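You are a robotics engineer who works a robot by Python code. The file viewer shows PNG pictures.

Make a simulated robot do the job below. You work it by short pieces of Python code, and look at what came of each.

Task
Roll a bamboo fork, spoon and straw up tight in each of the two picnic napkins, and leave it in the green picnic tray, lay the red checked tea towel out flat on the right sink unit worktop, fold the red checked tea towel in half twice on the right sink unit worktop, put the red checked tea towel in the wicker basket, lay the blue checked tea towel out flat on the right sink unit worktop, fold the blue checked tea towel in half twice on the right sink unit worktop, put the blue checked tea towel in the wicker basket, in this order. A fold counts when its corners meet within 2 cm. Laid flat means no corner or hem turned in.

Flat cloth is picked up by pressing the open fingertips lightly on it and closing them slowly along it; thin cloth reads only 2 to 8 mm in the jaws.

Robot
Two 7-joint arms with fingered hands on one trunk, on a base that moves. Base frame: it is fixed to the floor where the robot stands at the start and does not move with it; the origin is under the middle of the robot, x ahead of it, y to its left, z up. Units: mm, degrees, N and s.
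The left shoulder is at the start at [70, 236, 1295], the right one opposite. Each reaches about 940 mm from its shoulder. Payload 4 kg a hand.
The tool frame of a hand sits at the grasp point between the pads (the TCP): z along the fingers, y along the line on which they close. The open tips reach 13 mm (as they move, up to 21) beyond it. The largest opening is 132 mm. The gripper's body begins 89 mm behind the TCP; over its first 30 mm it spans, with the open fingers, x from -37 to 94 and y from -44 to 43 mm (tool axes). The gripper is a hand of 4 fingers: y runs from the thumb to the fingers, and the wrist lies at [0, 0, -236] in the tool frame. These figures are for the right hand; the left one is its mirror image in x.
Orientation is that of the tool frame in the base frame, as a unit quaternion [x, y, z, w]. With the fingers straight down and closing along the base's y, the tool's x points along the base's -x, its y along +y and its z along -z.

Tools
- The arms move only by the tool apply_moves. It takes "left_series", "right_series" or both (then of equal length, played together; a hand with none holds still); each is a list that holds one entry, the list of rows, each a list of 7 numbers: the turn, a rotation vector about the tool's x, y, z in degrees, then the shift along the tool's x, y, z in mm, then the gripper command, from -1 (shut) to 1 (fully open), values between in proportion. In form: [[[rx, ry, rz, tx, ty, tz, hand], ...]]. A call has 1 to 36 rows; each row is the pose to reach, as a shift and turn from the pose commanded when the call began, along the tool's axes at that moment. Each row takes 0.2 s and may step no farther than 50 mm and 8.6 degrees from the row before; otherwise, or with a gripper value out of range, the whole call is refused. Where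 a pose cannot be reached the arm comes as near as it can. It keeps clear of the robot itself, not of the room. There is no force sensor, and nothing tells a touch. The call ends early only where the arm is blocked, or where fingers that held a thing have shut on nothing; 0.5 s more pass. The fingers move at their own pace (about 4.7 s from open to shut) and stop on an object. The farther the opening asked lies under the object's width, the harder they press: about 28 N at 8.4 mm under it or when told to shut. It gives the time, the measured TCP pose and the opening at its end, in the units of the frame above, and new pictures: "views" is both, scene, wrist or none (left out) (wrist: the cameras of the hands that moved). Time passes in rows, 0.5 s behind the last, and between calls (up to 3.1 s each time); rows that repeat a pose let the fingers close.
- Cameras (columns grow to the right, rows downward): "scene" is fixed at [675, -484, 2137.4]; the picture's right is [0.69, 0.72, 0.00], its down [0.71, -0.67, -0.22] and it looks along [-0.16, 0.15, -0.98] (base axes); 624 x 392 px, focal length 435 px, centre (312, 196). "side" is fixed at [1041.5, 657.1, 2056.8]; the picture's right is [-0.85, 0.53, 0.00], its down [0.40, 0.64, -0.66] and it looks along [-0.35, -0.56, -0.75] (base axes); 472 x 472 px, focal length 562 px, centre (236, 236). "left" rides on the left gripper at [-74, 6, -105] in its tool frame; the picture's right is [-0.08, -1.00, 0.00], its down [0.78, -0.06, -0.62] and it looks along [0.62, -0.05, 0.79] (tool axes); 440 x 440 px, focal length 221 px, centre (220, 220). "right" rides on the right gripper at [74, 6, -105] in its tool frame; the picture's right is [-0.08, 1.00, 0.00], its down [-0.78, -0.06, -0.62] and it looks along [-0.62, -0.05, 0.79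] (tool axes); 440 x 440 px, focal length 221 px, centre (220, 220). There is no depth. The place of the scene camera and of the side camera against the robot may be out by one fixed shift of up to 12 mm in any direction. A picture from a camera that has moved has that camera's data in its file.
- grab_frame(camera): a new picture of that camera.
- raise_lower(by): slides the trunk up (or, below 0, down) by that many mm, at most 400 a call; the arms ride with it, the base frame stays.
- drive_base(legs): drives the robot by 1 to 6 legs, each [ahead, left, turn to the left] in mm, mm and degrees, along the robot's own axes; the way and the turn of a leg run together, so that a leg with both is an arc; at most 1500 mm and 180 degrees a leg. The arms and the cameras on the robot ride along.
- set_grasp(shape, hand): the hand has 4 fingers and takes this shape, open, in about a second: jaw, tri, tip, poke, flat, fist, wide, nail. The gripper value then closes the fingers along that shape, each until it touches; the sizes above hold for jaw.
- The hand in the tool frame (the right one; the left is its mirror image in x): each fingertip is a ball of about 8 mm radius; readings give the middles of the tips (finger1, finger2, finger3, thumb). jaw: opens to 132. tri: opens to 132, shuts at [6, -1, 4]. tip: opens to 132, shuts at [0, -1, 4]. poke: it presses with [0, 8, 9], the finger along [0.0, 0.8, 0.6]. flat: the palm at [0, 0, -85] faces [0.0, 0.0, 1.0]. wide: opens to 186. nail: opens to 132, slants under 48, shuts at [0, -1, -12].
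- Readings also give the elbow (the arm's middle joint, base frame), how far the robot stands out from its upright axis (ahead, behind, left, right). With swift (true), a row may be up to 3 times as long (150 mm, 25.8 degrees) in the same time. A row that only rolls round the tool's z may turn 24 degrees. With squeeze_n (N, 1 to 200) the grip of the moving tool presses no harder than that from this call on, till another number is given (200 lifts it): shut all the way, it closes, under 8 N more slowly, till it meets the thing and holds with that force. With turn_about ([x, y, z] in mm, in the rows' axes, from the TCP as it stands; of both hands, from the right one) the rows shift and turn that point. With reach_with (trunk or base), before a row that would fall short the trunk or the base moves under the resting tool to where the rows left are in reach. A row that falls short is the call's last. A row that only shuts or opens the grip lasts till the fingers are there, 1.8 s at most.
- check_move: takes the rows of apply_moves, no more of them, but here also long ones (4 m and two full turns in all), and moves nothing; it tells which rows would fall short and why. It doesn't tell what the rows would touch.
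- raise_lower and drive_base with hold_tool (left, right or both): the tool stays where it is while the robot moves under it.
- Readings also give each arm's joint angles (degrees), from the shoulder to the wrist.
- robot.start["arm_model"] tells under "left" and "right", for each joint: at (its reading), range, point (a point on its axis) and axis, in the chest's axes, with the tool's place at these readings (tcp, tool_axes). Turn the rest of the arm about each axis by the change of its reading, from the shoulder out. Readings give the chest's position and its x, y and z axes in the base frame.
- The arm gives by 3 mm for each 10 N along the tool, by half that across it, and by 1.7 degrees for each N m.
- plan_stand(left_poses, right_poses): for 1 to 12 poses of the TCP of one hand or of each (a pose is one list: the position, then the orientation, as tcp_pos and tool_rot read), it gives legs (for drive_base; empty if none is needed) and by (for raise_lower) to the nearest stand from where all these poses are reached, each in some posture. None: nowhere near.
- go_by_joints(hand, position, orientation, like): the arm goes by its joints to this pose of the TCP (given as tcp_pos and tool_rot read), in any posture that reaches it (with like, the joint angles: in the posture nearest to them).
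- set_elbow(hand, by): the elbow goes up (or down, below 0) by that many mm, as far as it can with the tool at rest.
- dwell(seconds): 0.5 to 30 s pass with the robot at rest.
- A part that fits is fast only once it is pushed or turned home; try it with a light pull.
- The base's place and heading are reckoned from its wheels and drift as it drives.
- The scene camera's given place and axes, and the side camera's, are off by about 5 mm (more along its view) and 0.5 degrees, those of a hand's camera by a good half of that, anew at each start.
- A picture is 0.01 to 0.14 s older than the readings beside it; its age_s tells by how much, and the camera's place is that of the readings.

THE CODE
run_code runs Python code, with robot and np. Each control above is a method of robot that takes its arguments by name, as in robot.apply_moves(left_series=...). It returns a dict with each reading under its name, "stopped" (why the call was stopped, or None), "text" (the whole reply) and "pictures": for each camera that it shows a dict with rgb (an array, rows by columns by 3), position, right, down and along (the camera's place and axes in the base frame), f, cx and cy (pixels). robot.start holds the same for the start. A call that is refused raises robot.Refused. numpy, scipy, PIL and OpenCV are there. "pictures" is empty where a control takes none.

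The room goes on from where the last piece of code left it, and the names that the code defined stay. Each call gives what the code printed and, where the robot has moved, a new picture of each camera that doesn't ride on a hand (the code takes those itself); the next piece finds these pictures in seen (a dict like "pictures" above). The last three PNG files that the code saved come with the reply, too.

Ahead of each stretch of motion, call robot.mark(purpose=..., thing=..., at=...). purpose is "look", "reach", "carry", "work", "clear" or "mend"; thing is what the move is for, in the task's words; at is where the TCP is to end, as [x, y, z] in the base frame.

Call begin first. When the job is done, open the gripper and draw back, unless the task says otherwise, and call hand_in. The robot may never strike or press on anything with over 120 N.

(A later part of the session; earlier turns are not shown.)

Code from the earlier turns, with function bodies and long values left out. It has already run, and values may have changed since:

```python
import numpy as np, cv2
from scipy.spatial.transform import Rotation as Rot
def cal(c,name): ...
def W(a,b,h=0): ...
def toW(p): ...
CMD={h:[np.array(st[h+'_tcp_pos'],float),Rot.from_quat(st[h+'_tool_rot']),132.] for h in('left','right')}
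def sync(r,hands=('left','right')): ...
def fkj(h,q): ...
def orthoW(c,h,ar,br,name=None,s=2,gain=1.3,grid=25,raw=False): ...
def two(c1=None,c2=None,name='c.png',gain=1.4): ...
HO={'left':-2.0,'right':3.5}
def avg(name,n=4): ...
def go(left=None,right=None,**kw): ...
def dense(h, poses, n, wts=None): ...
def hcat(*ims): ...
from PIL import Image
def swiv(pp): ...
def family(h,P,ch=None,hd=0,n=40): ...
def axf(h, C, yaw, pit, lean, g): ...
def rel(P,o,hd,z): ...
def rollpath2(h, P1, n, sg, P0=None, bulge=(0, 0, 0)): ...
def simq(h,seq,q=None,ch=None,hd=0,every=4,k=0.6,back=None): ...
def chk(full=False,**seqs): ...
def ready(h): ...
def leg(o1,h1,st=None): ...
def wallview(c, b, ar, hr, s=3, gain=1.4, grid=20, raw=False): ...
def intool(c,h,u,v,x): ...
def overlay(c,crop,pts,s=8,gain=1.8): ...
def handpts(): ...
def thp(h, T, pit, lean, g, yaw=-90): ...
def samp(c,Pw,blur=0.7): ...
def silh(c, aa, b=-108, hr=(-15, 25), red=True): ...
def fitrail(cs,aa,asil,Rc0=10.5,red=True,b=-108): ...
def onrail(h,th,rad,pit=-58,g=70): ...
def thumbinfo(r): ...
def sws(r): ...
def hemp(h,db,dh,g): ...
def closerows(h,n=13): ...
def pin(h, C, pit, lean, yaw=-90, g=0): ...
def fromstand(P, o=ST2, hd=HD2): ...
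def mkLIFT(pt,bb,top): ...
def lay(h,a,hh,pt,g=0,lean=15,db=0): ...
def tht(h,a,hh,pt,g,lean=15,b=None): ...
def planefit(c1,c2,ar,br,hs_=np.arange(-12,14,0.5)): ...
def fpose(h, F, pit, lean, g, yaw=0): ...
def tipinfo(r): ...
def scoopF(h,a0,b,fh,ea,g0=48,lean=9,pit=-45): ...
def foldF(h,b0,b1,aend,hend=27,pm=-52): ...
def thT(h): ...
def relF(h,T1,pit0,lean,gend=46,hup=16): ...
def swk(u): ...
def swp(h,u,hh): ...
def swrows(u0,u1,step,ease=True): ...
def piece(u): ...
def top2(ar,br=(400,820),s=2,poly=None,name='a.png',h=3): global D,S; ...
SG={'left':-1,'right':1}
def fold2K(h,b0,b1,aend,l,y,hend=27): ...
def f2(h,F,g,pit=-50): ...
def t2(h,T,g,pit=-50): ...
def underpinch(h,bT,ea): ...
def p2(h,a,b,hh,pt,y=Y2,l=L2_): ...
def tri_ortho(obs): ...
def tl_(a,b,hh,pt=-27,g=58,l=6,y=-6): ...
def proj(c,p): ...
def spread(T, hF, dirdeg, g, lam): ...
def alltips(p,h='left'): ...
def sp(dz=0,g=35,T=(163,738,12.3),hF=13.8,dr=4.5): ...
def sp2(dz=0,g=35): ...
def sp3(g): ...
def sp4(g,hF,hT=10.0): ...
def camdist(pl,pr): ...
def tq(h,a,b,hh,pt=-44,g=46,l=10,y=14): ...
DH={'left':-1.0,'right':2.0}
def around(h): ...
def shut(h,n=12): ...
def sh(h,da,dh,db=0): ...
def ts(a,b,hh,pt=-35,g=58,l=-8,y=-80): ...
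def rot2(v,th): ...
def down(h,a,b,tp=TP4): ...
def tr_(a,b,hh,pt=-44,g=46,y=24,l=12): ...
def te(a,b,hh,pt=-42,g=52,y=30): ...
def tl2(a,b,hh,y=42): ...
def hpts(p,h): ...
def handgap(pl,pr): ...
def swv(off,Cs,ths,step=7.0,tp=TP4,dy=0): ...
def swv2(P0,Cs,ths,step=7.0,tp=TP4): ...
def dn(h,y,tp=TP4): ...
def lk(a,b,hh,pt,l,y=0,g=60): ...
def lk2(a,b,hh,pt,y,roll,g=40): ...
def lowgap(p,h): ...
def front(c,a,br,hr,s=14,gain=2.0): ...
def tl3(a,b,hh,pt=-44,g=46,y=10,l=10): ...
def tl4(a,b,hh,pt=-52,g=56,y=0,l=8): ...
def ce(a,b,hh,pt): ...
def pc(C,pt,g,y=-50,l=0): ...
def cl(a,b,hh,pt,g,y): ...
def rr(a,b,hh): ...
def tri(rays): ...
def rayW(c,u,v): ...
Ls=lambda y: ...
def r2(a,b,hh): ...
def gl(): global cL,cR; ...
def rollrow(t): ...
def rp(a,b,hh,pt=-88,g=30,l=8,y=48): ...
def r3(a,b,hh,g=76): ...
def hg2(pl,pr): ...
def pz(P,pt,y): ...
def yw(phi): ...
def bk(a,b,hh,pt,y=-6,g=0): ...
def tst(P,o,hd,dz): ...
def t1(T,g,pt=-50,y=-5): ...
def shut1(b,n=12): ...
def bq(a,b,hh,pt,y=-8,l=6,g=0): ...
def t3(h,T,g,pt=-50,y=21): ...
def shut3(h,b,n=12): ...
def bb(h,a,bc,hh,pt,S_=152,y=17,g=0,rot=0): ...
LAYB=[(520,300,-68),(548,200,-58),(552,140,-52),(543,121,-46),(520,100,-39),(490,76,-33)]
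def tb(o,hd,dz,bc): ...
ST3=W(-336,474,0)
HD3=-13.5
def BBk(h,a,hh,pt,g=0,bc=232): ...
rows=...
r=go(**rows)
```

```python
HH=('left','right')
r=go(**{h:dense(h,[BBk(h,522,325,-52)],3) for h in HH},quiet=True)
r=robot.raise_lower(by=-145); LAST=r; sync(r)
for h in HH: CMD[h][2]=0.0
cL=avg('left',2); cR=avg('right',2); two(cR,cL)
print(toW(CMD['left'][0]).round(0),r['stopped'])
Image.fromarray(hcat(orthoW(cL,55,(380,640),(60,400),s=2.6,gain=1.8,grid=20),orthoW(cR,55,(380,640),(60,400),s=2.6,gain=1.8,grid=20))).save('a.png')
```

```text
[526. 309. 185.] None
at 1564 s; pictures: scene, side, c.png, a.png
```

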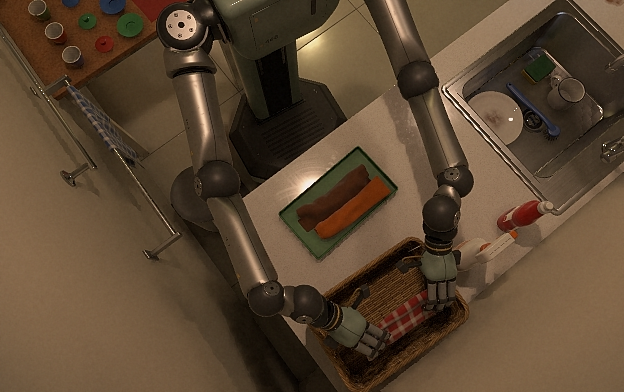

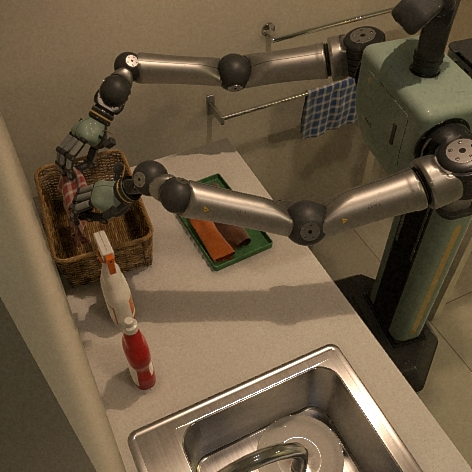

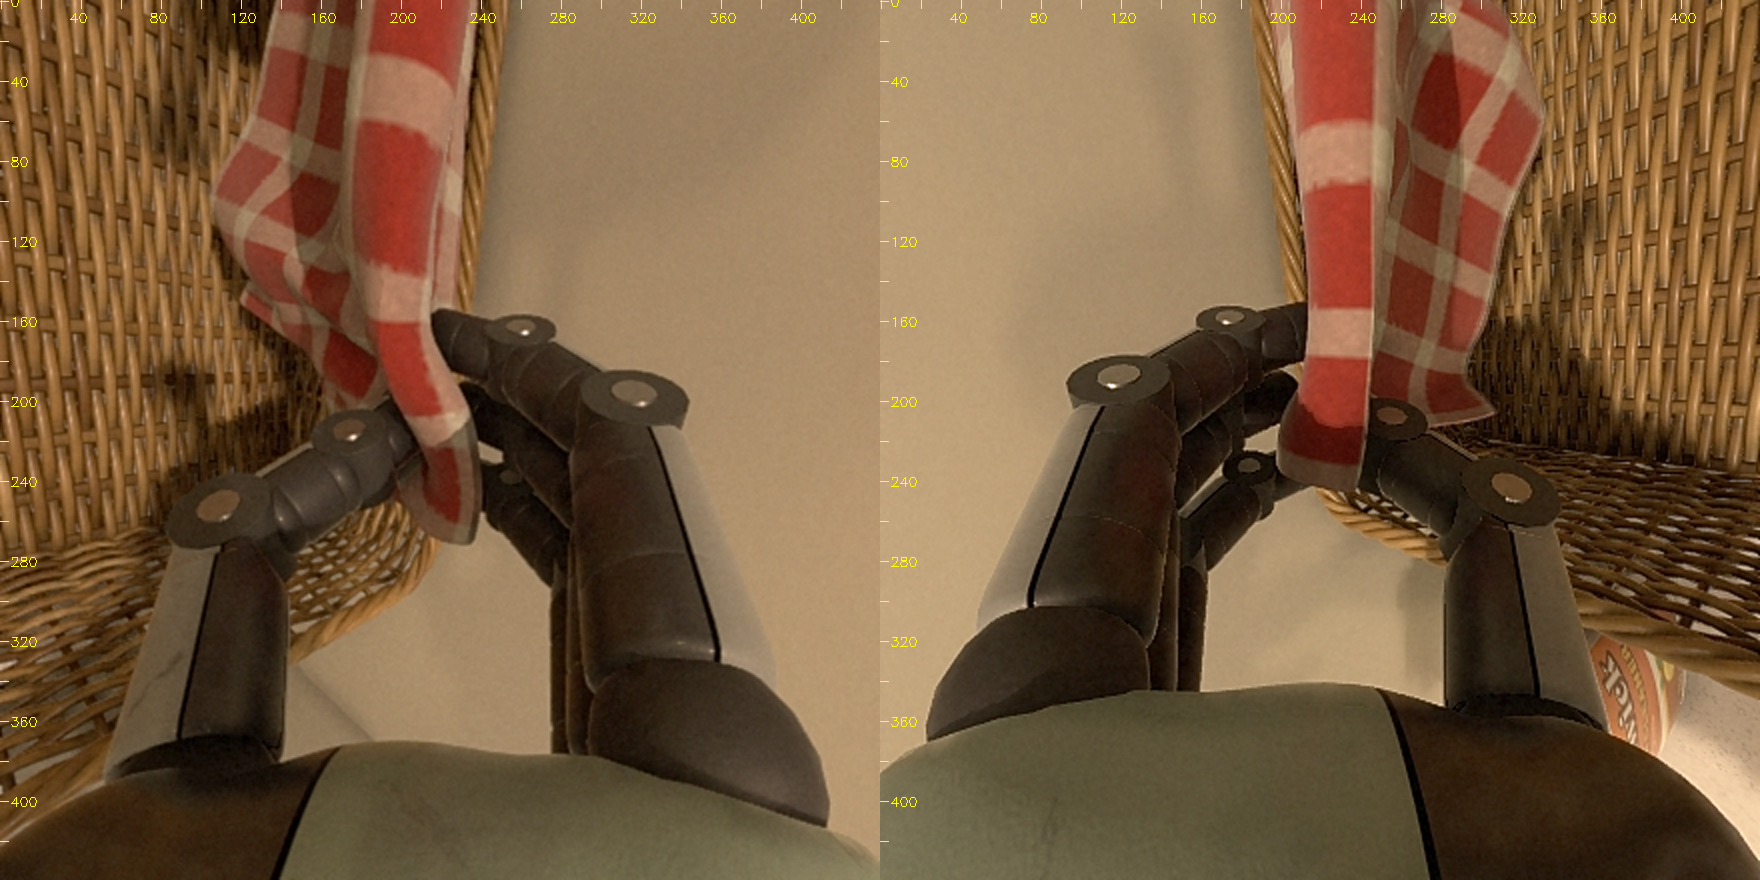

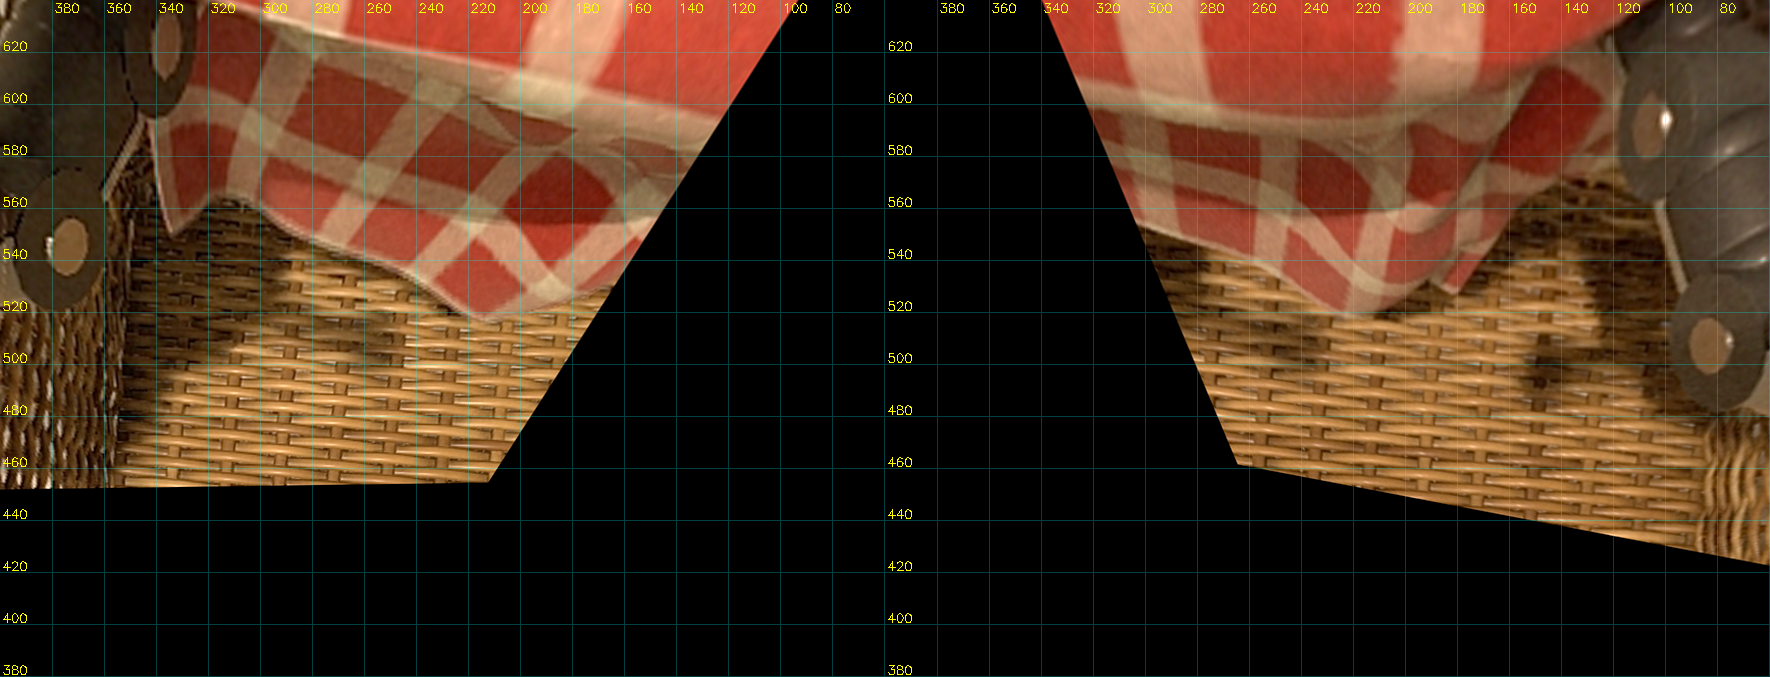

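```python
K=[(538,150,-50),(539,127,-47),(527,110,-43),(508,93,-38),(490,78,-32)]
r=go(**{h:dense(h,[BBk(h,*k) for k in K],12) for h in HH})
cL=avg('left',2); cR=avg('right',2); two(cR,cL)
Image.fromarray(hcat(orthoW(cL,12,(380,640),(60,400),s=2.6,gain=2,grid=20),orthoW(cal(avg('scene',3),'scene'),12,(380,640),(60,400),s=2.6,gain=2.2,grid=20))).save('a.png')
```

```text
left W [498.3 308.2  80.8] err [ 2.8 -1.3 -1.5] rot err [-0.1 -0.1  0. ] gap 1.5 jaw
   tips [[-22.8, 6.1, 3.7], [0.2, 12.6, 5.5], [23.2, 1.7, 3.6], [0.0, -7.2, 2.0]] tip h [84.3 82.9 75.3 75.3]
   q [78.2, -12.8, -12.6, 13.8, -31.1, -54.3, 32.7] elbow [474.9, -5.9, 1217.0]
right W [480.8 154.2  82.2] err [-1.3 -0.5 -2.1] rot err [-0.1 -0.   0.3] gap 4.4 jaw
   tips [[23.2, 7.0, 4.4], [-0.5, 12.5, 6.1], [-23.0, 4.8, 2.2], [0.7, -7.0, 0.8]] tip h [85.7 83.7 79.5 77.9]
   q [74.9, 8.4, 3.6, 19.6, -51.8, -60.5, 20.6] elbow [373.0, -434.1, 1196.9]
t 1568.1 chest [50.4, -58.3, 1255.7] stopped None
at 1568 s; pictures: scene, side, c.png, a.png
```

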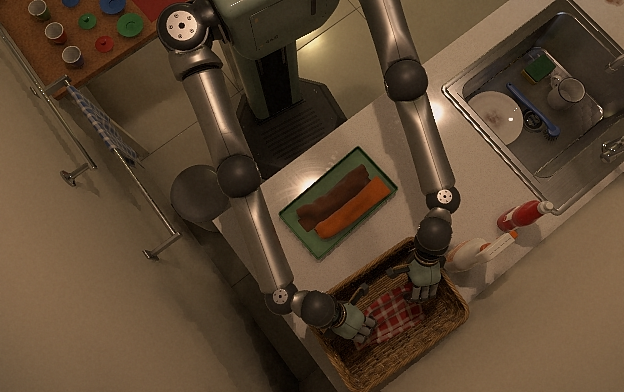

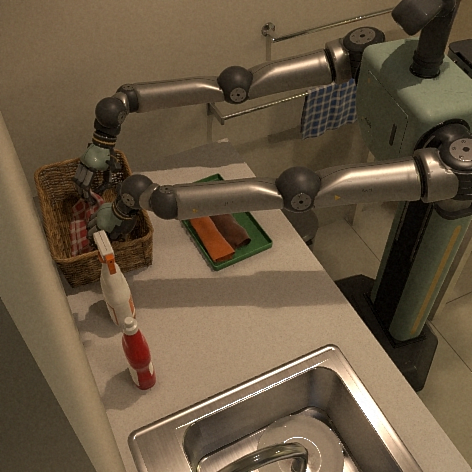

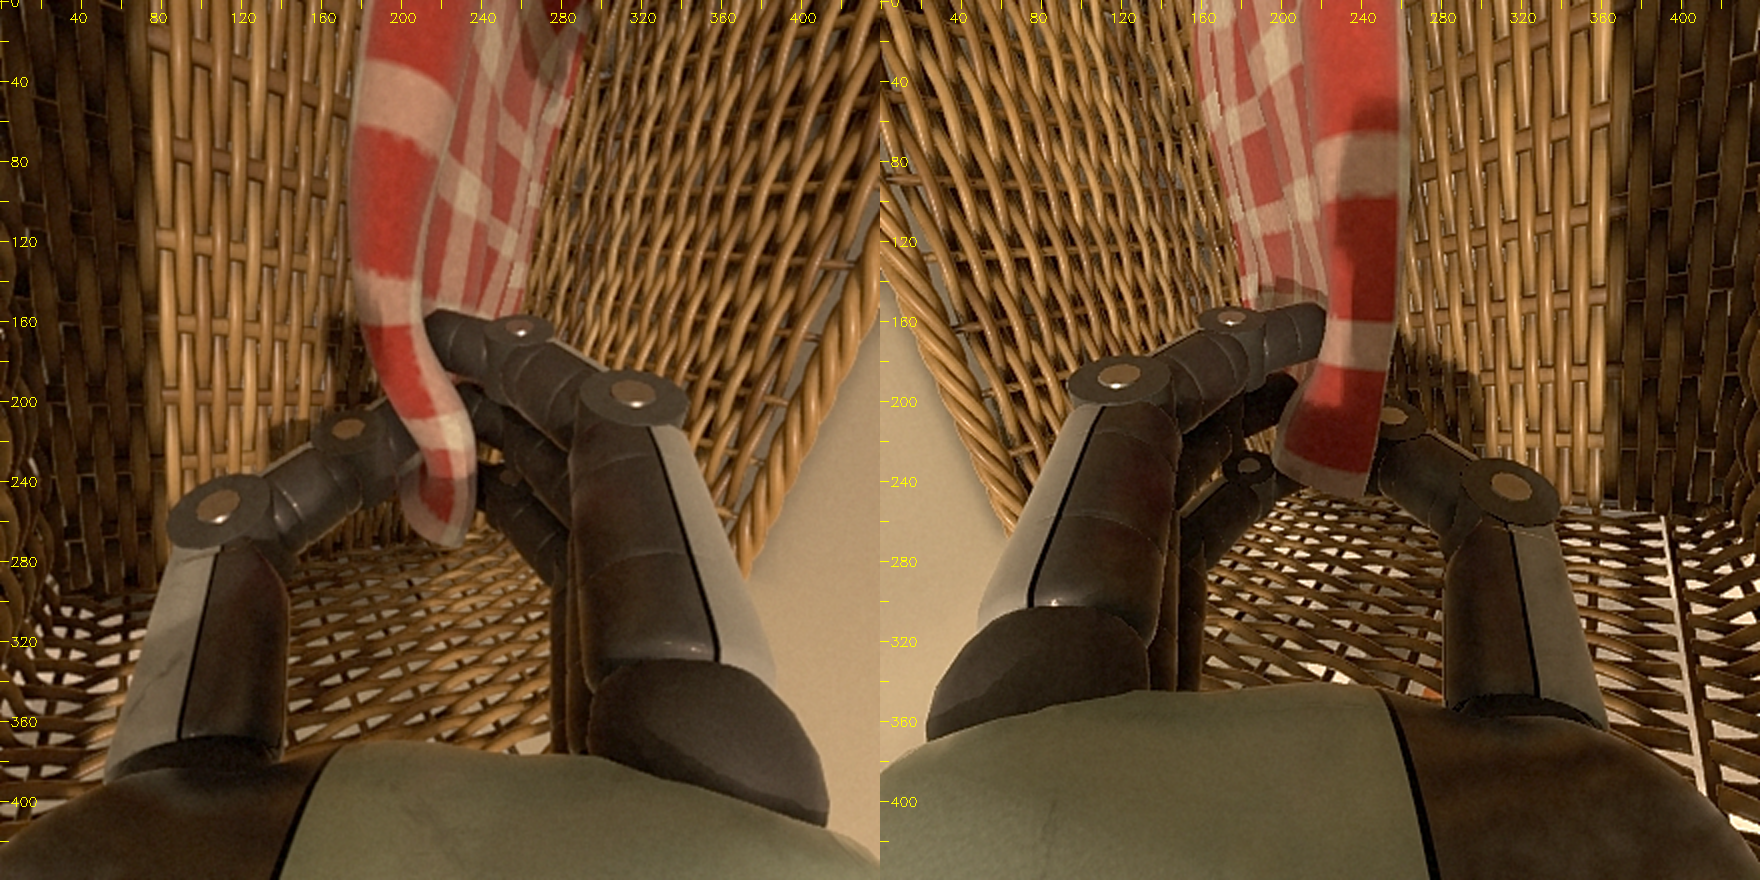

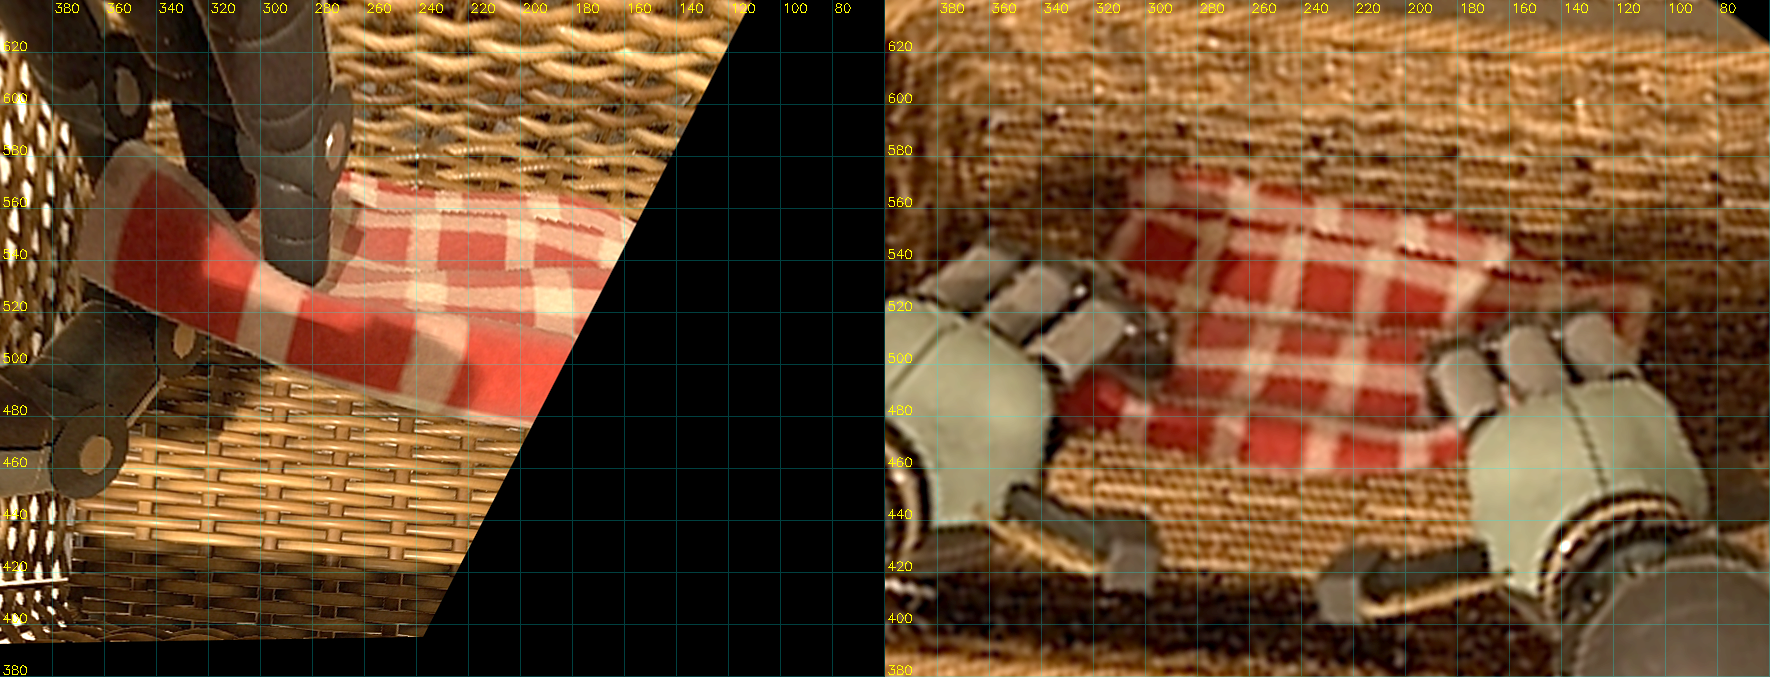

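```python
robot.mark(purpose='clear',thing='red checked tea towel',at=W(400,310,230).tolist())
def relB():
    out={}
    for h in HH:
        T0=np.array(alltips(CMD[h],h)[3]); y=SG[h]*17-5
        f=lambda da,dh,g,pt: thp(h,T0+[da,0,dh],pt,10,g,y)
        out[h]=dense(h,[f(-4,-2,20,-32),f(-12,2,38,-32),f(-22,22,46,-33),f(-34,60,50,-38),f(-55,130,56,-50)],16,wts=[3,3,3,3,4])
    return out
r=go(**relB())
cL=avg('left',2); cR=avg('right',2); two(cR,cL)
Image.fromarray(hcat(orthoW(cL,14,(380,640),(60,400),s=2.6,gain=2,grid=20),orthoW(cal(avg('scene',3),'scene'),14,(380,640),(60,400),s=2.6,gain=2.2,grid=20))).save('a.png')
for n in ['RC','AA','LN','HEM','PT','G0','BL','BR','C0','PP','TH_','CA','CB','TP','ST1','ST2','HO','L2_','Y2']: print(n,globals().get(n))
```

```text
left W [453.3 306.5 234. ] err [-1.2  2.6 -1.2] rot err [-0.1  0.1 -0.1] gap 54.6 jaw
   tips [[-23.0, 35.0, 5.5], [0.1, 35.7, 5.4], [22.7, 35.6, 4.9], [-0.1, -37.3, 3.7]] tip h [260.  258.  255.7 203. ]
   q [57.8, -13.8, -7.6, 70.5, -35.7, -76.3, 35.6] elbow [440.1, -0.1, 1101.9]
right W [440.7 159.  236.4] err [-1.   1.1 -0.8] rot err [ 0.2 -0.2  0.4] gap 54.8 jaw
   tips [[22.8, 36.0, 5.3], [-0.1, 35.5, 4.6], [-23.7, 34.5, 5.5], [0.3, -37.0, 3.5]] tip h [263.1 260.5 256.5 206. ]
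   q [68.2, -3.4, 36.6, 59.5, -84.0, -84.8, 37.9] elbow [379.0, -378.9, 1150.1]
t 1572.4 chest [49.9, -58.0, 1255.0] stopped None
RC {'left': [-107.8, -13.7], 'right': [-110.0, -6.5]}
AA {'left': -98.0, 'right': -272.0}
LN {'left': 0.0, 'right': 31.0}
HEM {'left': (-98, -96, -253.5), 'right': (-272, -115, -249)}
PT {'left': -112, 'right': -118}
G0 {'left': (array([395.83894289, 163.99562897, 921.19253332]), Rotation.from_matrix(array([[ 0.45798033,  0.60497628,  0.65135069],
                            [ 0.881927  , -0.21720868, -0.41836007],
                            [-0.1116189 ,  0.76604444, -0.63302222]])), 0.0), 'right': (array([380.69071914,  13.55848605, 924.19253332]), Rotation.from_matrix(array([[-0.27295827,  0.63613565,  0.72168221],
                            [ 0.95552865,  0.09223528,  0.28010293],
                            [ 0.1116189 ,  0.76604444, -0.63302222]])), 0.0)}
BL 720.5
BR 537.5
C0 [286.5 618.7]
PP {'left': array([62.5, 89.3]), 'right': array([-62.5, -86.7])}
TH_ [0, 3, 10, 22, 39, 57, 74, 87, 94.5]
CA [286.5, 334, 350, 336, 308, 265, 200, 140, 114]
CB [618.7, 625, 620, 607, 599, 606, 622, 630, 632]
TP {'left': 10.0, 'right': 11.3}
ST1 [-24.4385482    2.44060882]
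ST2 [ -4.06930461 104.91545411]
HO {'left': -2.0, 'right': 3.5}
L2_ 10
Y2 14
at 1572 s; pictures: scene, side, c.png, a.png
```

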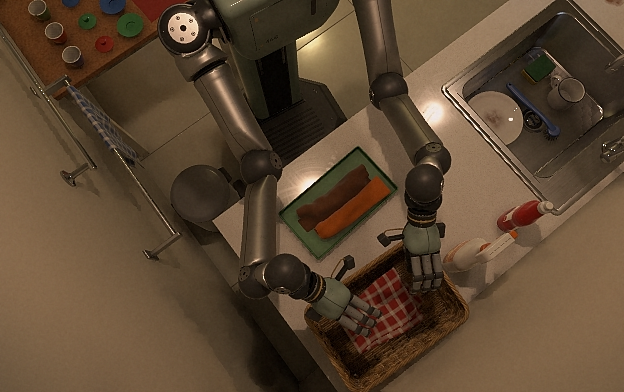

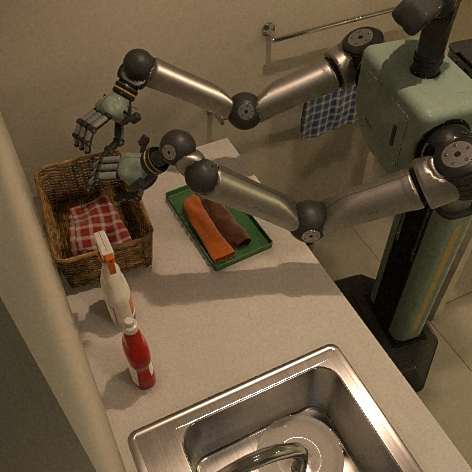

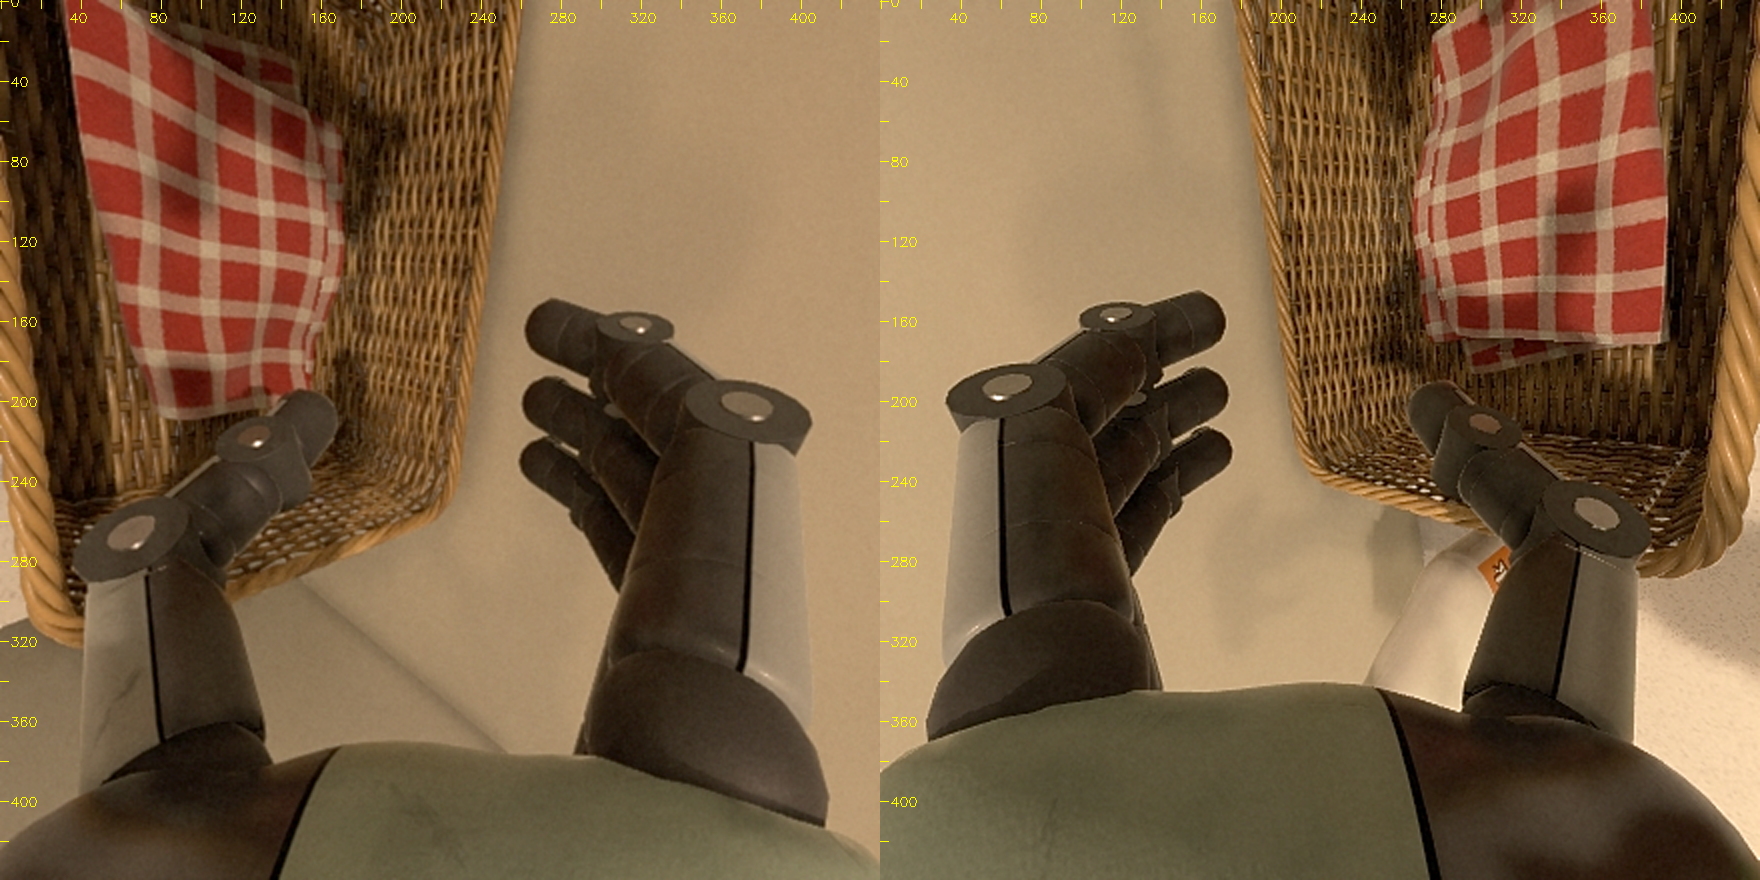

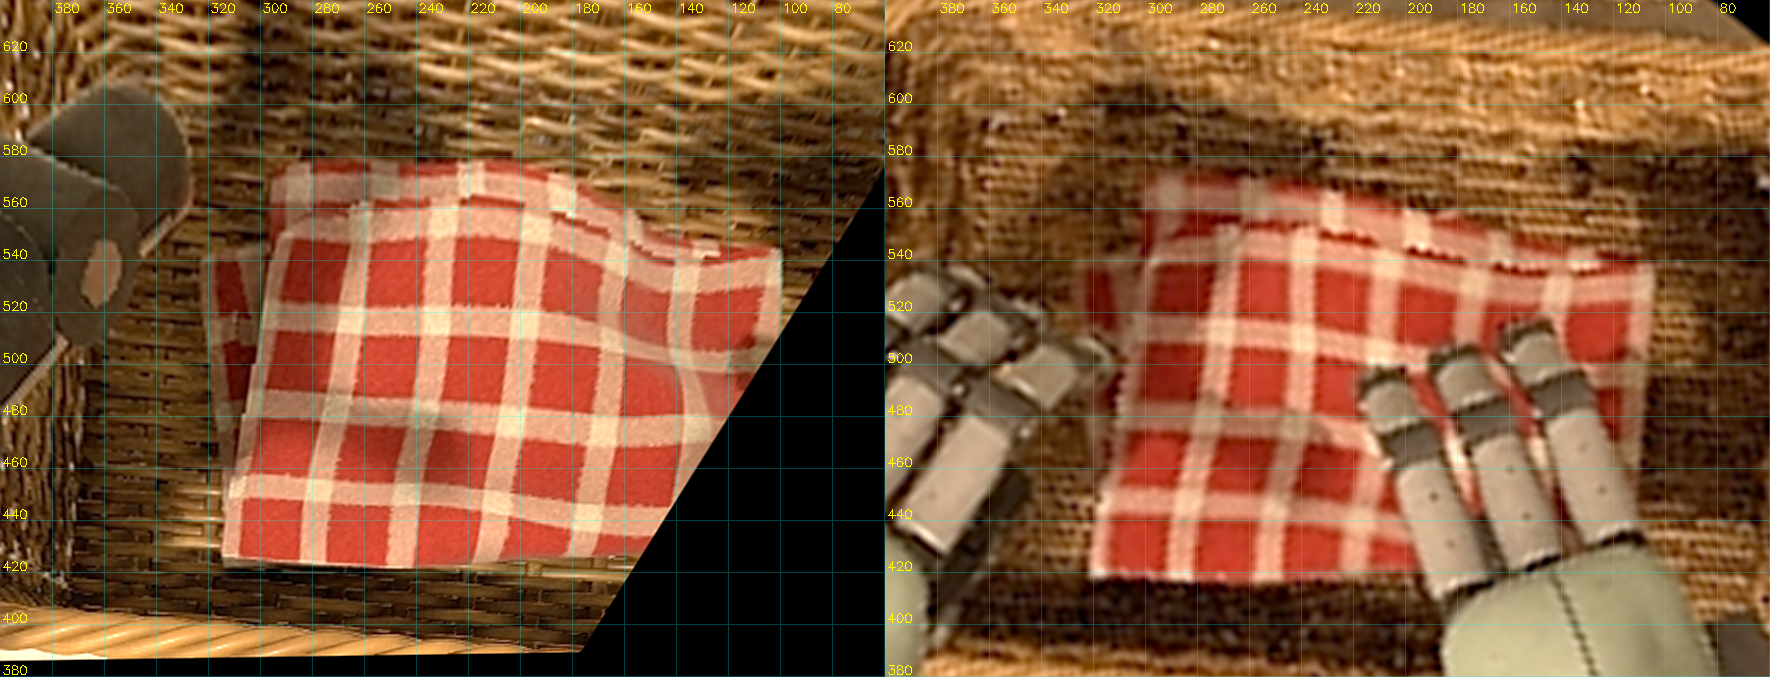

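```python
D=cal(avg('side',3),'side'); S=cal(avg('scene',3),'scene')
def evalst(a0,b0,hw,z,ll,lr,pl=-105,pr=-105,hh=-205,yl=-90,yr=-90):
    o=W(a0,b0,0); ch=[o[0],o[1],z]; out=[]
    for h,a,l,pt,y in(('left',-390,ll,pl,yl),('right',-566,lr,pr,yr)):
        P=thp(h,(a,-120,hh),pt,l,60,y); res=family(h,P,ch,hw-5.75,n=14)
        res=[x for x in res if x[2]>8 and abs(x[1][4])<110]
        out.append([(round(s),toW(pp[3]).round().astype(int).tolist(),round(m)) for s,q,m,pp in res if -25<s<60][:5])
    return out
import time; t0=time.time()
for a0,b0,hw,z in((-345,520,-92,1160),(-345,500,-100,1160)):
    o=evalst(a0,b0,hw,z,28,2); print(a0,b0,hw,z); print('  L',o[0]); print('  R',o[1])
print(time.time()-t0)
Image.fromarray(hcat(wallview(S,-100,(-660,-300),(-260,30),s=2.5,gain=2),wallview(D,-100,(-660,-300),(-260,30),s=2.5,gain=2))).save('a.png')
```

```text
-345 520 -92 1160
  L [(39, [-67, 330, -76], 35)]
  R [(-20, [-524, 445, -93], 12)]
-345 500 -100 1160
  L [(-13, [-160, 409, -96], 17), (0, [-120, 395, -99], 25), (20, [-75, 359, -94], 35)]
  R [(18, [-634, 446, -94], 32), (19, [-638, 444, -93], 33), (36, [-674, 417, -82], 39), (39, [-678, 412, -80], 40), (58, [-701, 376, -63], 24)]
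1.0559637546539307
at 1572 s; pictures: a.png
```

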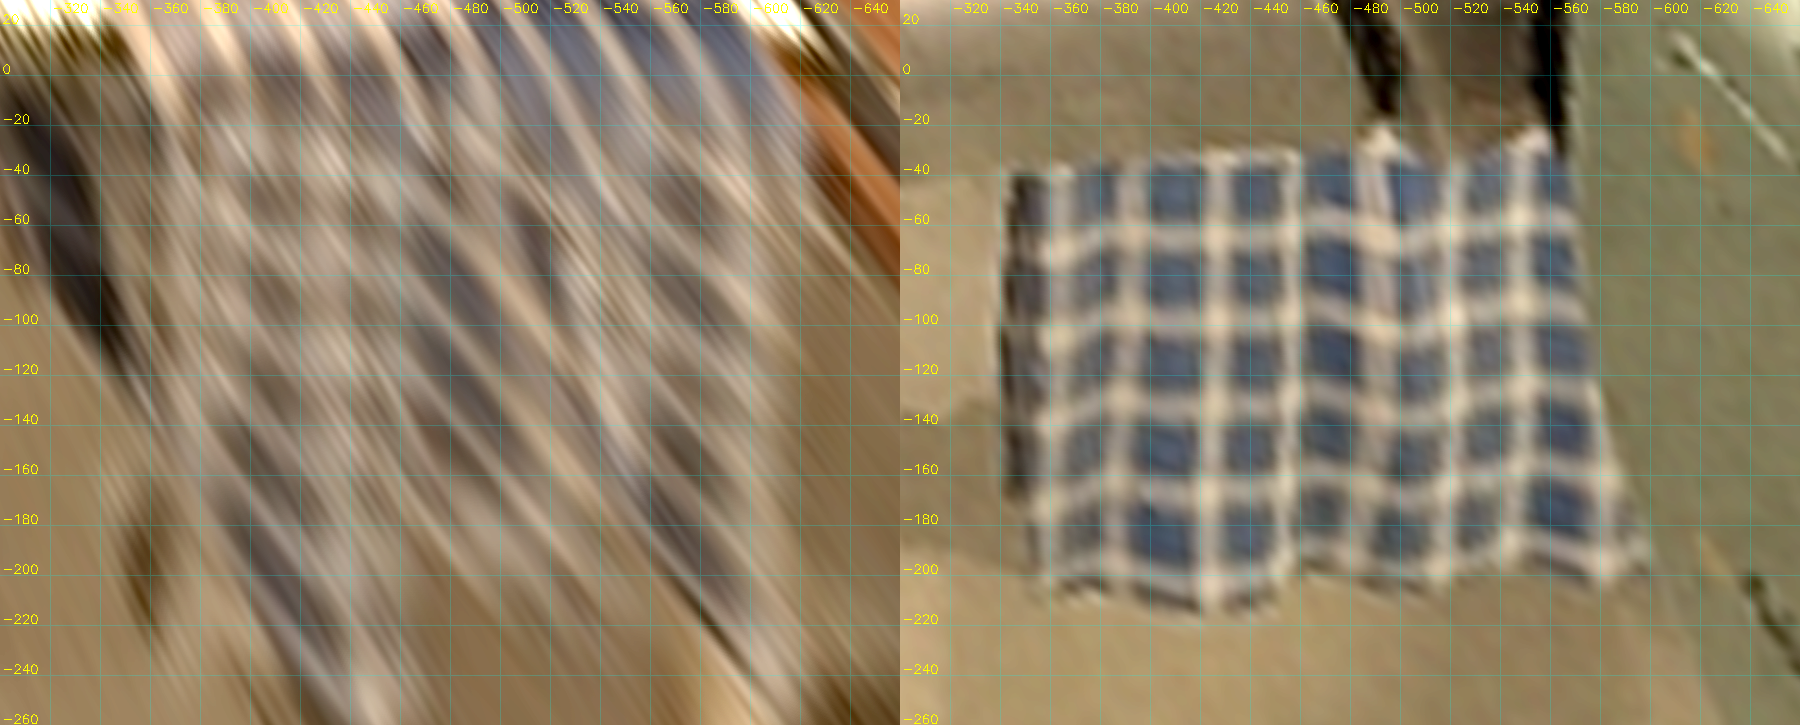

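```python
ST4=W(-356,505,0); HD4=-105.5
AB={'left':-390,'right':-566}; LB={'left':22,'right':8}
robot.mark(purpose='reach',thing='blue checked tea towel',at=W(-390,-105,-195).tolist())
r=robot.raise_lower(by=145); LAST=r; sync(r)
tg={h:fromstand(thp(h,(AB[h]+6,-15,150),-80,LB[h],64),ST4,HD4) for h in HH}
rows={h:dense(h,[tg[h]],13) for h in HH}; print([handgap(a,b) for a,b in zip(*rows.values())][::3])
r=go(**rows)
r=robot.drive_base(legs=[leg(ST4,HD4)]); LAST=r; sync(r); print(r['stopped'],r['robot x, y, heading'],toW(np.r_[r['robot x, y, heading'][:2],0]).round(0))
def elb(): return {h:(toW(LAST[h+'_elbow']).round().tolist(),np.round(LAST[h+'_joint angles']).tolist()) for h in HH}
print([k for k in LAST if 'elbow' in k]); 
try: print(elb())
except Exception as e: print(e)
cL=avg('left',2); cR=avg('right',2); two(cR,cL)
```

```text
[44, 45, 45, 44, 43]
right hand would fall short: row 3, 4, 5, 6, 7, 8, 9, 10, 11, 12, 13 (row 3: the arm would meet the robot's body; short by 11.0 mm and 1.0 degrees; another posture of the arm reaches the last pose; with reach_with the robot looks for a place from which the rows are in reach)
NOT RUN
stopped in leg 1: the robot was blocked (the scanner: something stands in an arm's way); the commanded pose is now the measured one [33.3, -51.9, -37.2] [-347.  476. -910.]
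['left_elbow', 'right_elbow']
{'left': ([50.0, 413.0, 339.0], [58.0, -13.0, -8.0, 70.0, -37.0, -76.0, 37.0]), 'right': ([-123.0, 69.0, 385.0], [68.0, -3.0, 36.0, 60.0, -84.0, -85.0, 38.0])}
at 1581 s; pictures: scene, side, c.png
```

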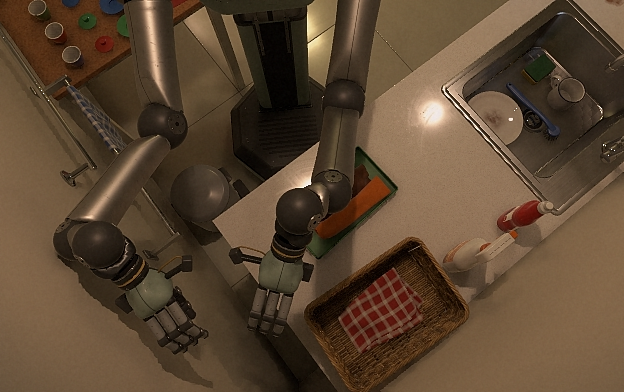

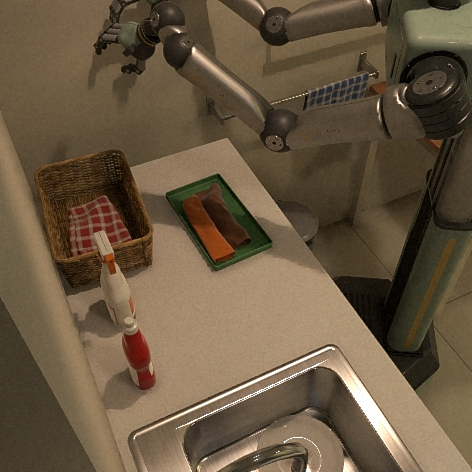

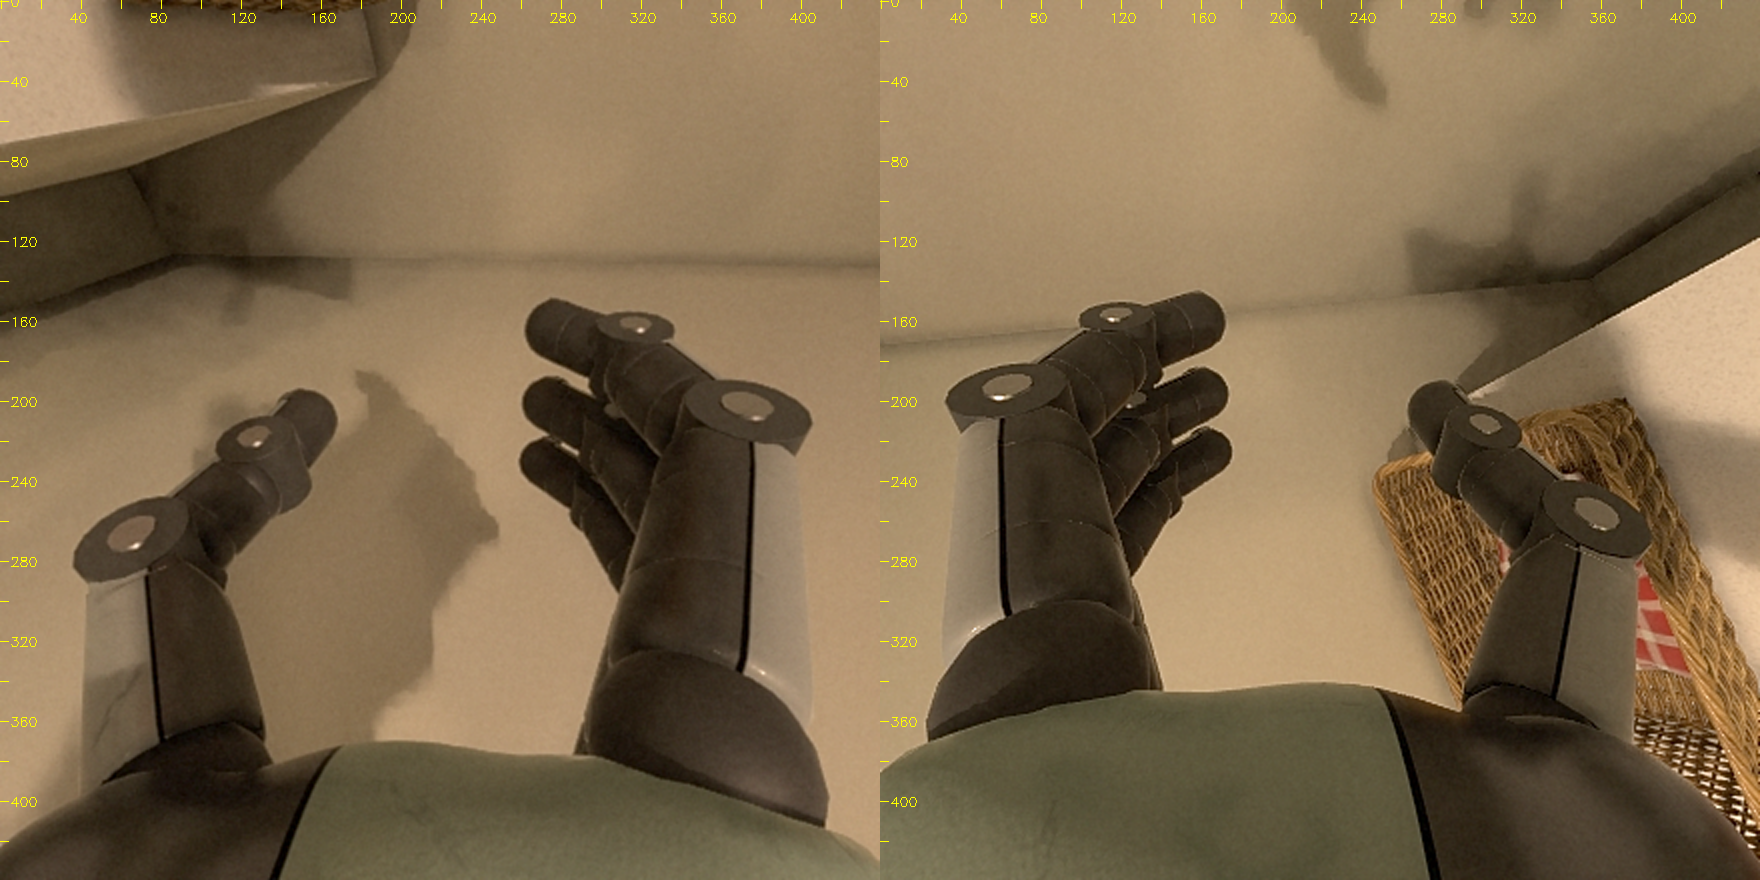

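```python
def tgt(h,ab=None,hh=150,pt=-80,l=None,b=-15): return fromstand(thp(h,(AB[h]+6 if ab is None else ab,b,hh),pt,LB[h] if l is None else l,64),ST4,HD4)
print(toW(CMD['right'][0]).round(),toW(tgt('right')[0]).round())
for nm,P in [('a',[tgt('right')]),('b',[tgt('right',-620,200,-70,25,-150),tgt('right')]),('c',[tgt('right',-640,220,-60,30,-120),tgt('right',l=15)]),('d',[tgt('right',-600,330,-80,35,-200),tgt('right',-620,200,-80,25,-100),tgt('right')])]:
    print(nm,[toW(p[0]).round() for p in P],chk(right=dense('right',P,14))[:120])
print(chk(left=dense('left',[tgt('left')],14))[:120])
r=robot.set_elbow(hand='right',by=35); LAST=r; print(elb(),r['stopped'])
print(chk(right=dense('right',[tgt('right')],14))[:120])
```

```text
[ 245. -116.  381.] [ 64.  92. 192.]
a [array([ 64.,  92., 192.])] right hand would fall short: row 3, 4, 5, 6, 7, 8, 9, 10, 11, 12, 13, 14 (row 3: the arm would meet the robot's body; sh
b [array([173., -17., 241.]), array([ 64.,  92., 192.])] right hand would fall short: row 5, 6, 7, 8, 9, 10, 11, 12, 13, 14 (row 5: the arm would meet the robot's body; short by
c [array([145., -28., 258.]), array([ 63.,  92., 192.])] right hand would fall short: row 4, 5, 6, 7, 8, 9, 10, 11, 12, 13, 14 (row 4: the arm would meet the robot's body; short
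d [array([221., -15., 372.]), array([120.,   4., 242.]), array([ 64.,  92., 192.])] right hand would fall short: row 2, 3, 4, 5, 6, 7, 8, 9, 10, 11, 12, 13, 14 (row 2: the arm would meet the robot's body;
OK
{'left': ([50.0, 413.0, 339.0], [58.0, -13.0, -8.0, 70.0, -37.0, -76.0, 37.0]), 'right': ([-128.0, 62.0, 385.0], [68.0, -2.0, 34.0, 59.0, -85.0, -83.0, 41.0])} None
right hand would fall short: row 3, 4, 5, 6, 7, 8, 9, 10, 11, 12, 13, 14 (row 3: the arm would meet the robot's body; sh
at 1581 s; pictures: scene, side
```

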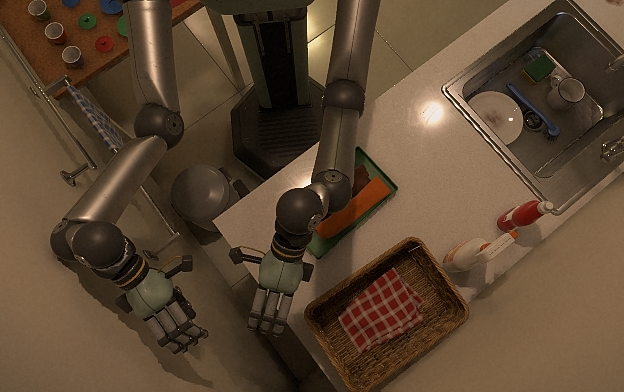

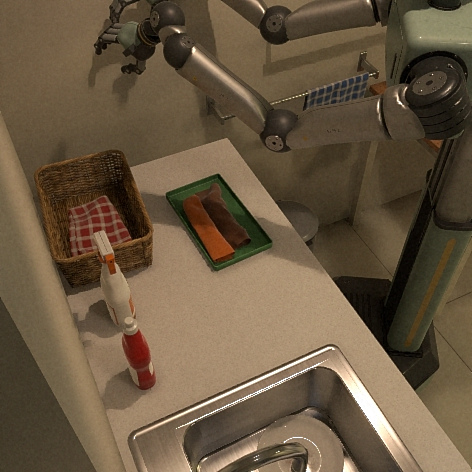

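```python
hd=LAST['robot x, y, heading'][2]; ch=np.array(LAST['chest position']); Hh_=Rot.from_euler('z',hd,degrees=True)
P=tgt('right'); fam=[x for x in family('right',P,ch,hd,n=40) if x[2]>10 and abs(x[1][4])<100 and 5<x[0]<30]
q1=min(fam,key=lambda x:abs(x[0]-14))[1]; q0=np.array(LAST['right_joint angles']); print(q1.round())
mn=[]
for t in np.linspace(0,1,9):
    a,b,P_,J=fkj('right',q0+(q1-q0)*t); w=toW(Hh_.apply(np.vstack([P_[3:],a]))+ch); mn.append(w[:,1].min()); print(w[0].round(),w[-1].round())
if min(mn)>-135:
    rl=go(left=dense('left',[tgt('left',-330)],13),quiet=True) if False else None
    r=robot.go_by_joints(hand='right',position=P[0].tolist(),orientation=P[1].as_quat().tolist(),like=q1.tolist()); LAST=r; sync(r); print(elb(),r['stopped'])
    r=go(left=dense('left',[tgt('left')],13),right=dense('right',[P],2))
    if r is not None and not r['stopped']:
        r=robot.drive_base(legs=[leg(ST4,HD4)]); LAST=r; sync(r); print(r['stopped'],r['robot x, y, heading'],toW(np.r_[r['robot x, y, heading'][:2],0]).round(0),elb())
```

```text
[-19.   9. -12. 128.  -5. -27.   8.]
[-126.   60.  386.] [ 241. -116.  388.]
[-150.   68.  327.] [ 231. -130.  327.]
[-184.   82.  273.] [ 217. -133.  275.]
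[-226.  101.  227.] [ 202. -122.  233.]
[-274.  124.  190.] [185. -97. 200.]
[-328.  151.  163.] [164. -58. 179.]
[-385.  180.  148.] [138.  -9. 170.]
[-444.  209.  146.] [105.  44. 174.]
[-502.  239.  156.] [ 64.  92. 192.]
at 1581 s; pictures: none, as the robot has not moved
```

```python
r=go(left=dense('left',[tgt('left')],13),quiet=True); assert r is not None and not r['stopped']
r=robot.drive_base(legs=[[0,0,8]]); LAST=r; sync(r)
P=tgt('right')
r=robot.go_by_joints(hand='right',position=P[0].tolist(),orientation=P[1].as_quat().tolist(),like=q1.tolist()); LAST=r; sync(r); print(elb(),r['stopped']); assert not r['stopped']
r=robot.drive_base(legs=[leg(ST4,HD4)]); LAST=r; sync(r); print(r['stopped'],r['robot x, y, heading'],toW(np.r_[r['robot x, y, heading'][:2],0]).round(0),elb())
print(toW(CMD['left'][0]).round(),toW(CMD['right'][0]).round())
# next: the pinch posture, still high (trunk goes down by DZ afterwards)
DZ=205; PTB={'left':-108,'right':-108}
def hb(h,a,b,hh,g,dz=0): return thp(h,(a,b,hh+dz),PTB[h],LB[h],g)
rows={h:dense(h,[hb(h,AB[h],-55,-240,70,DZ)],10) for h in HH}; print([handgap(a,b) for a,b in zip(*rows.values())],chk(**rows))
for h in HH: simq(h,rows[h],hd=LAST['robot x, y, heading'][2],every=10)
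```

```text
{'left': ([-26.0, 781.0, 206.0], [19.0, 35.0, -79.0, 126.0, 67.0, -34.0, 9.0]), 'right': ([-463.0, 82.0, 189.0], [-9.0, 33.0, -33.0, 128.0, 20.0, -28.0, 18.0])} None
None [31.5, -22.0, -102.9] [-352.  505. -910.] {'left': ([30.0, 283.0, 206.0], [19.0, 35.0, -79.0, 126.0, 67.0, -34.0, 9.0]), 'right': ([-766.0, 505.0, 189.0], [-9.0, 33.0, -33.0, 128.0, 20.0, -28.0, 18.0])}
[-359.  -19.  192.] [-535.  -24.  192.]
[40, 40, 41, 41, 41, 42, 42, 42, 43, 43] OK
   left 9 0.0 m 29 [  5.   6. -57.  57.  55.  36.  28.] sw 19 elb [-120.  360.  146.]
   right 9 0.0 m 36 [ -1.  13. -35.  63.  33.  46.  26.] sw 28 elb [-656.  455.  149.]
at 1594 s; pictures: scene, side
```

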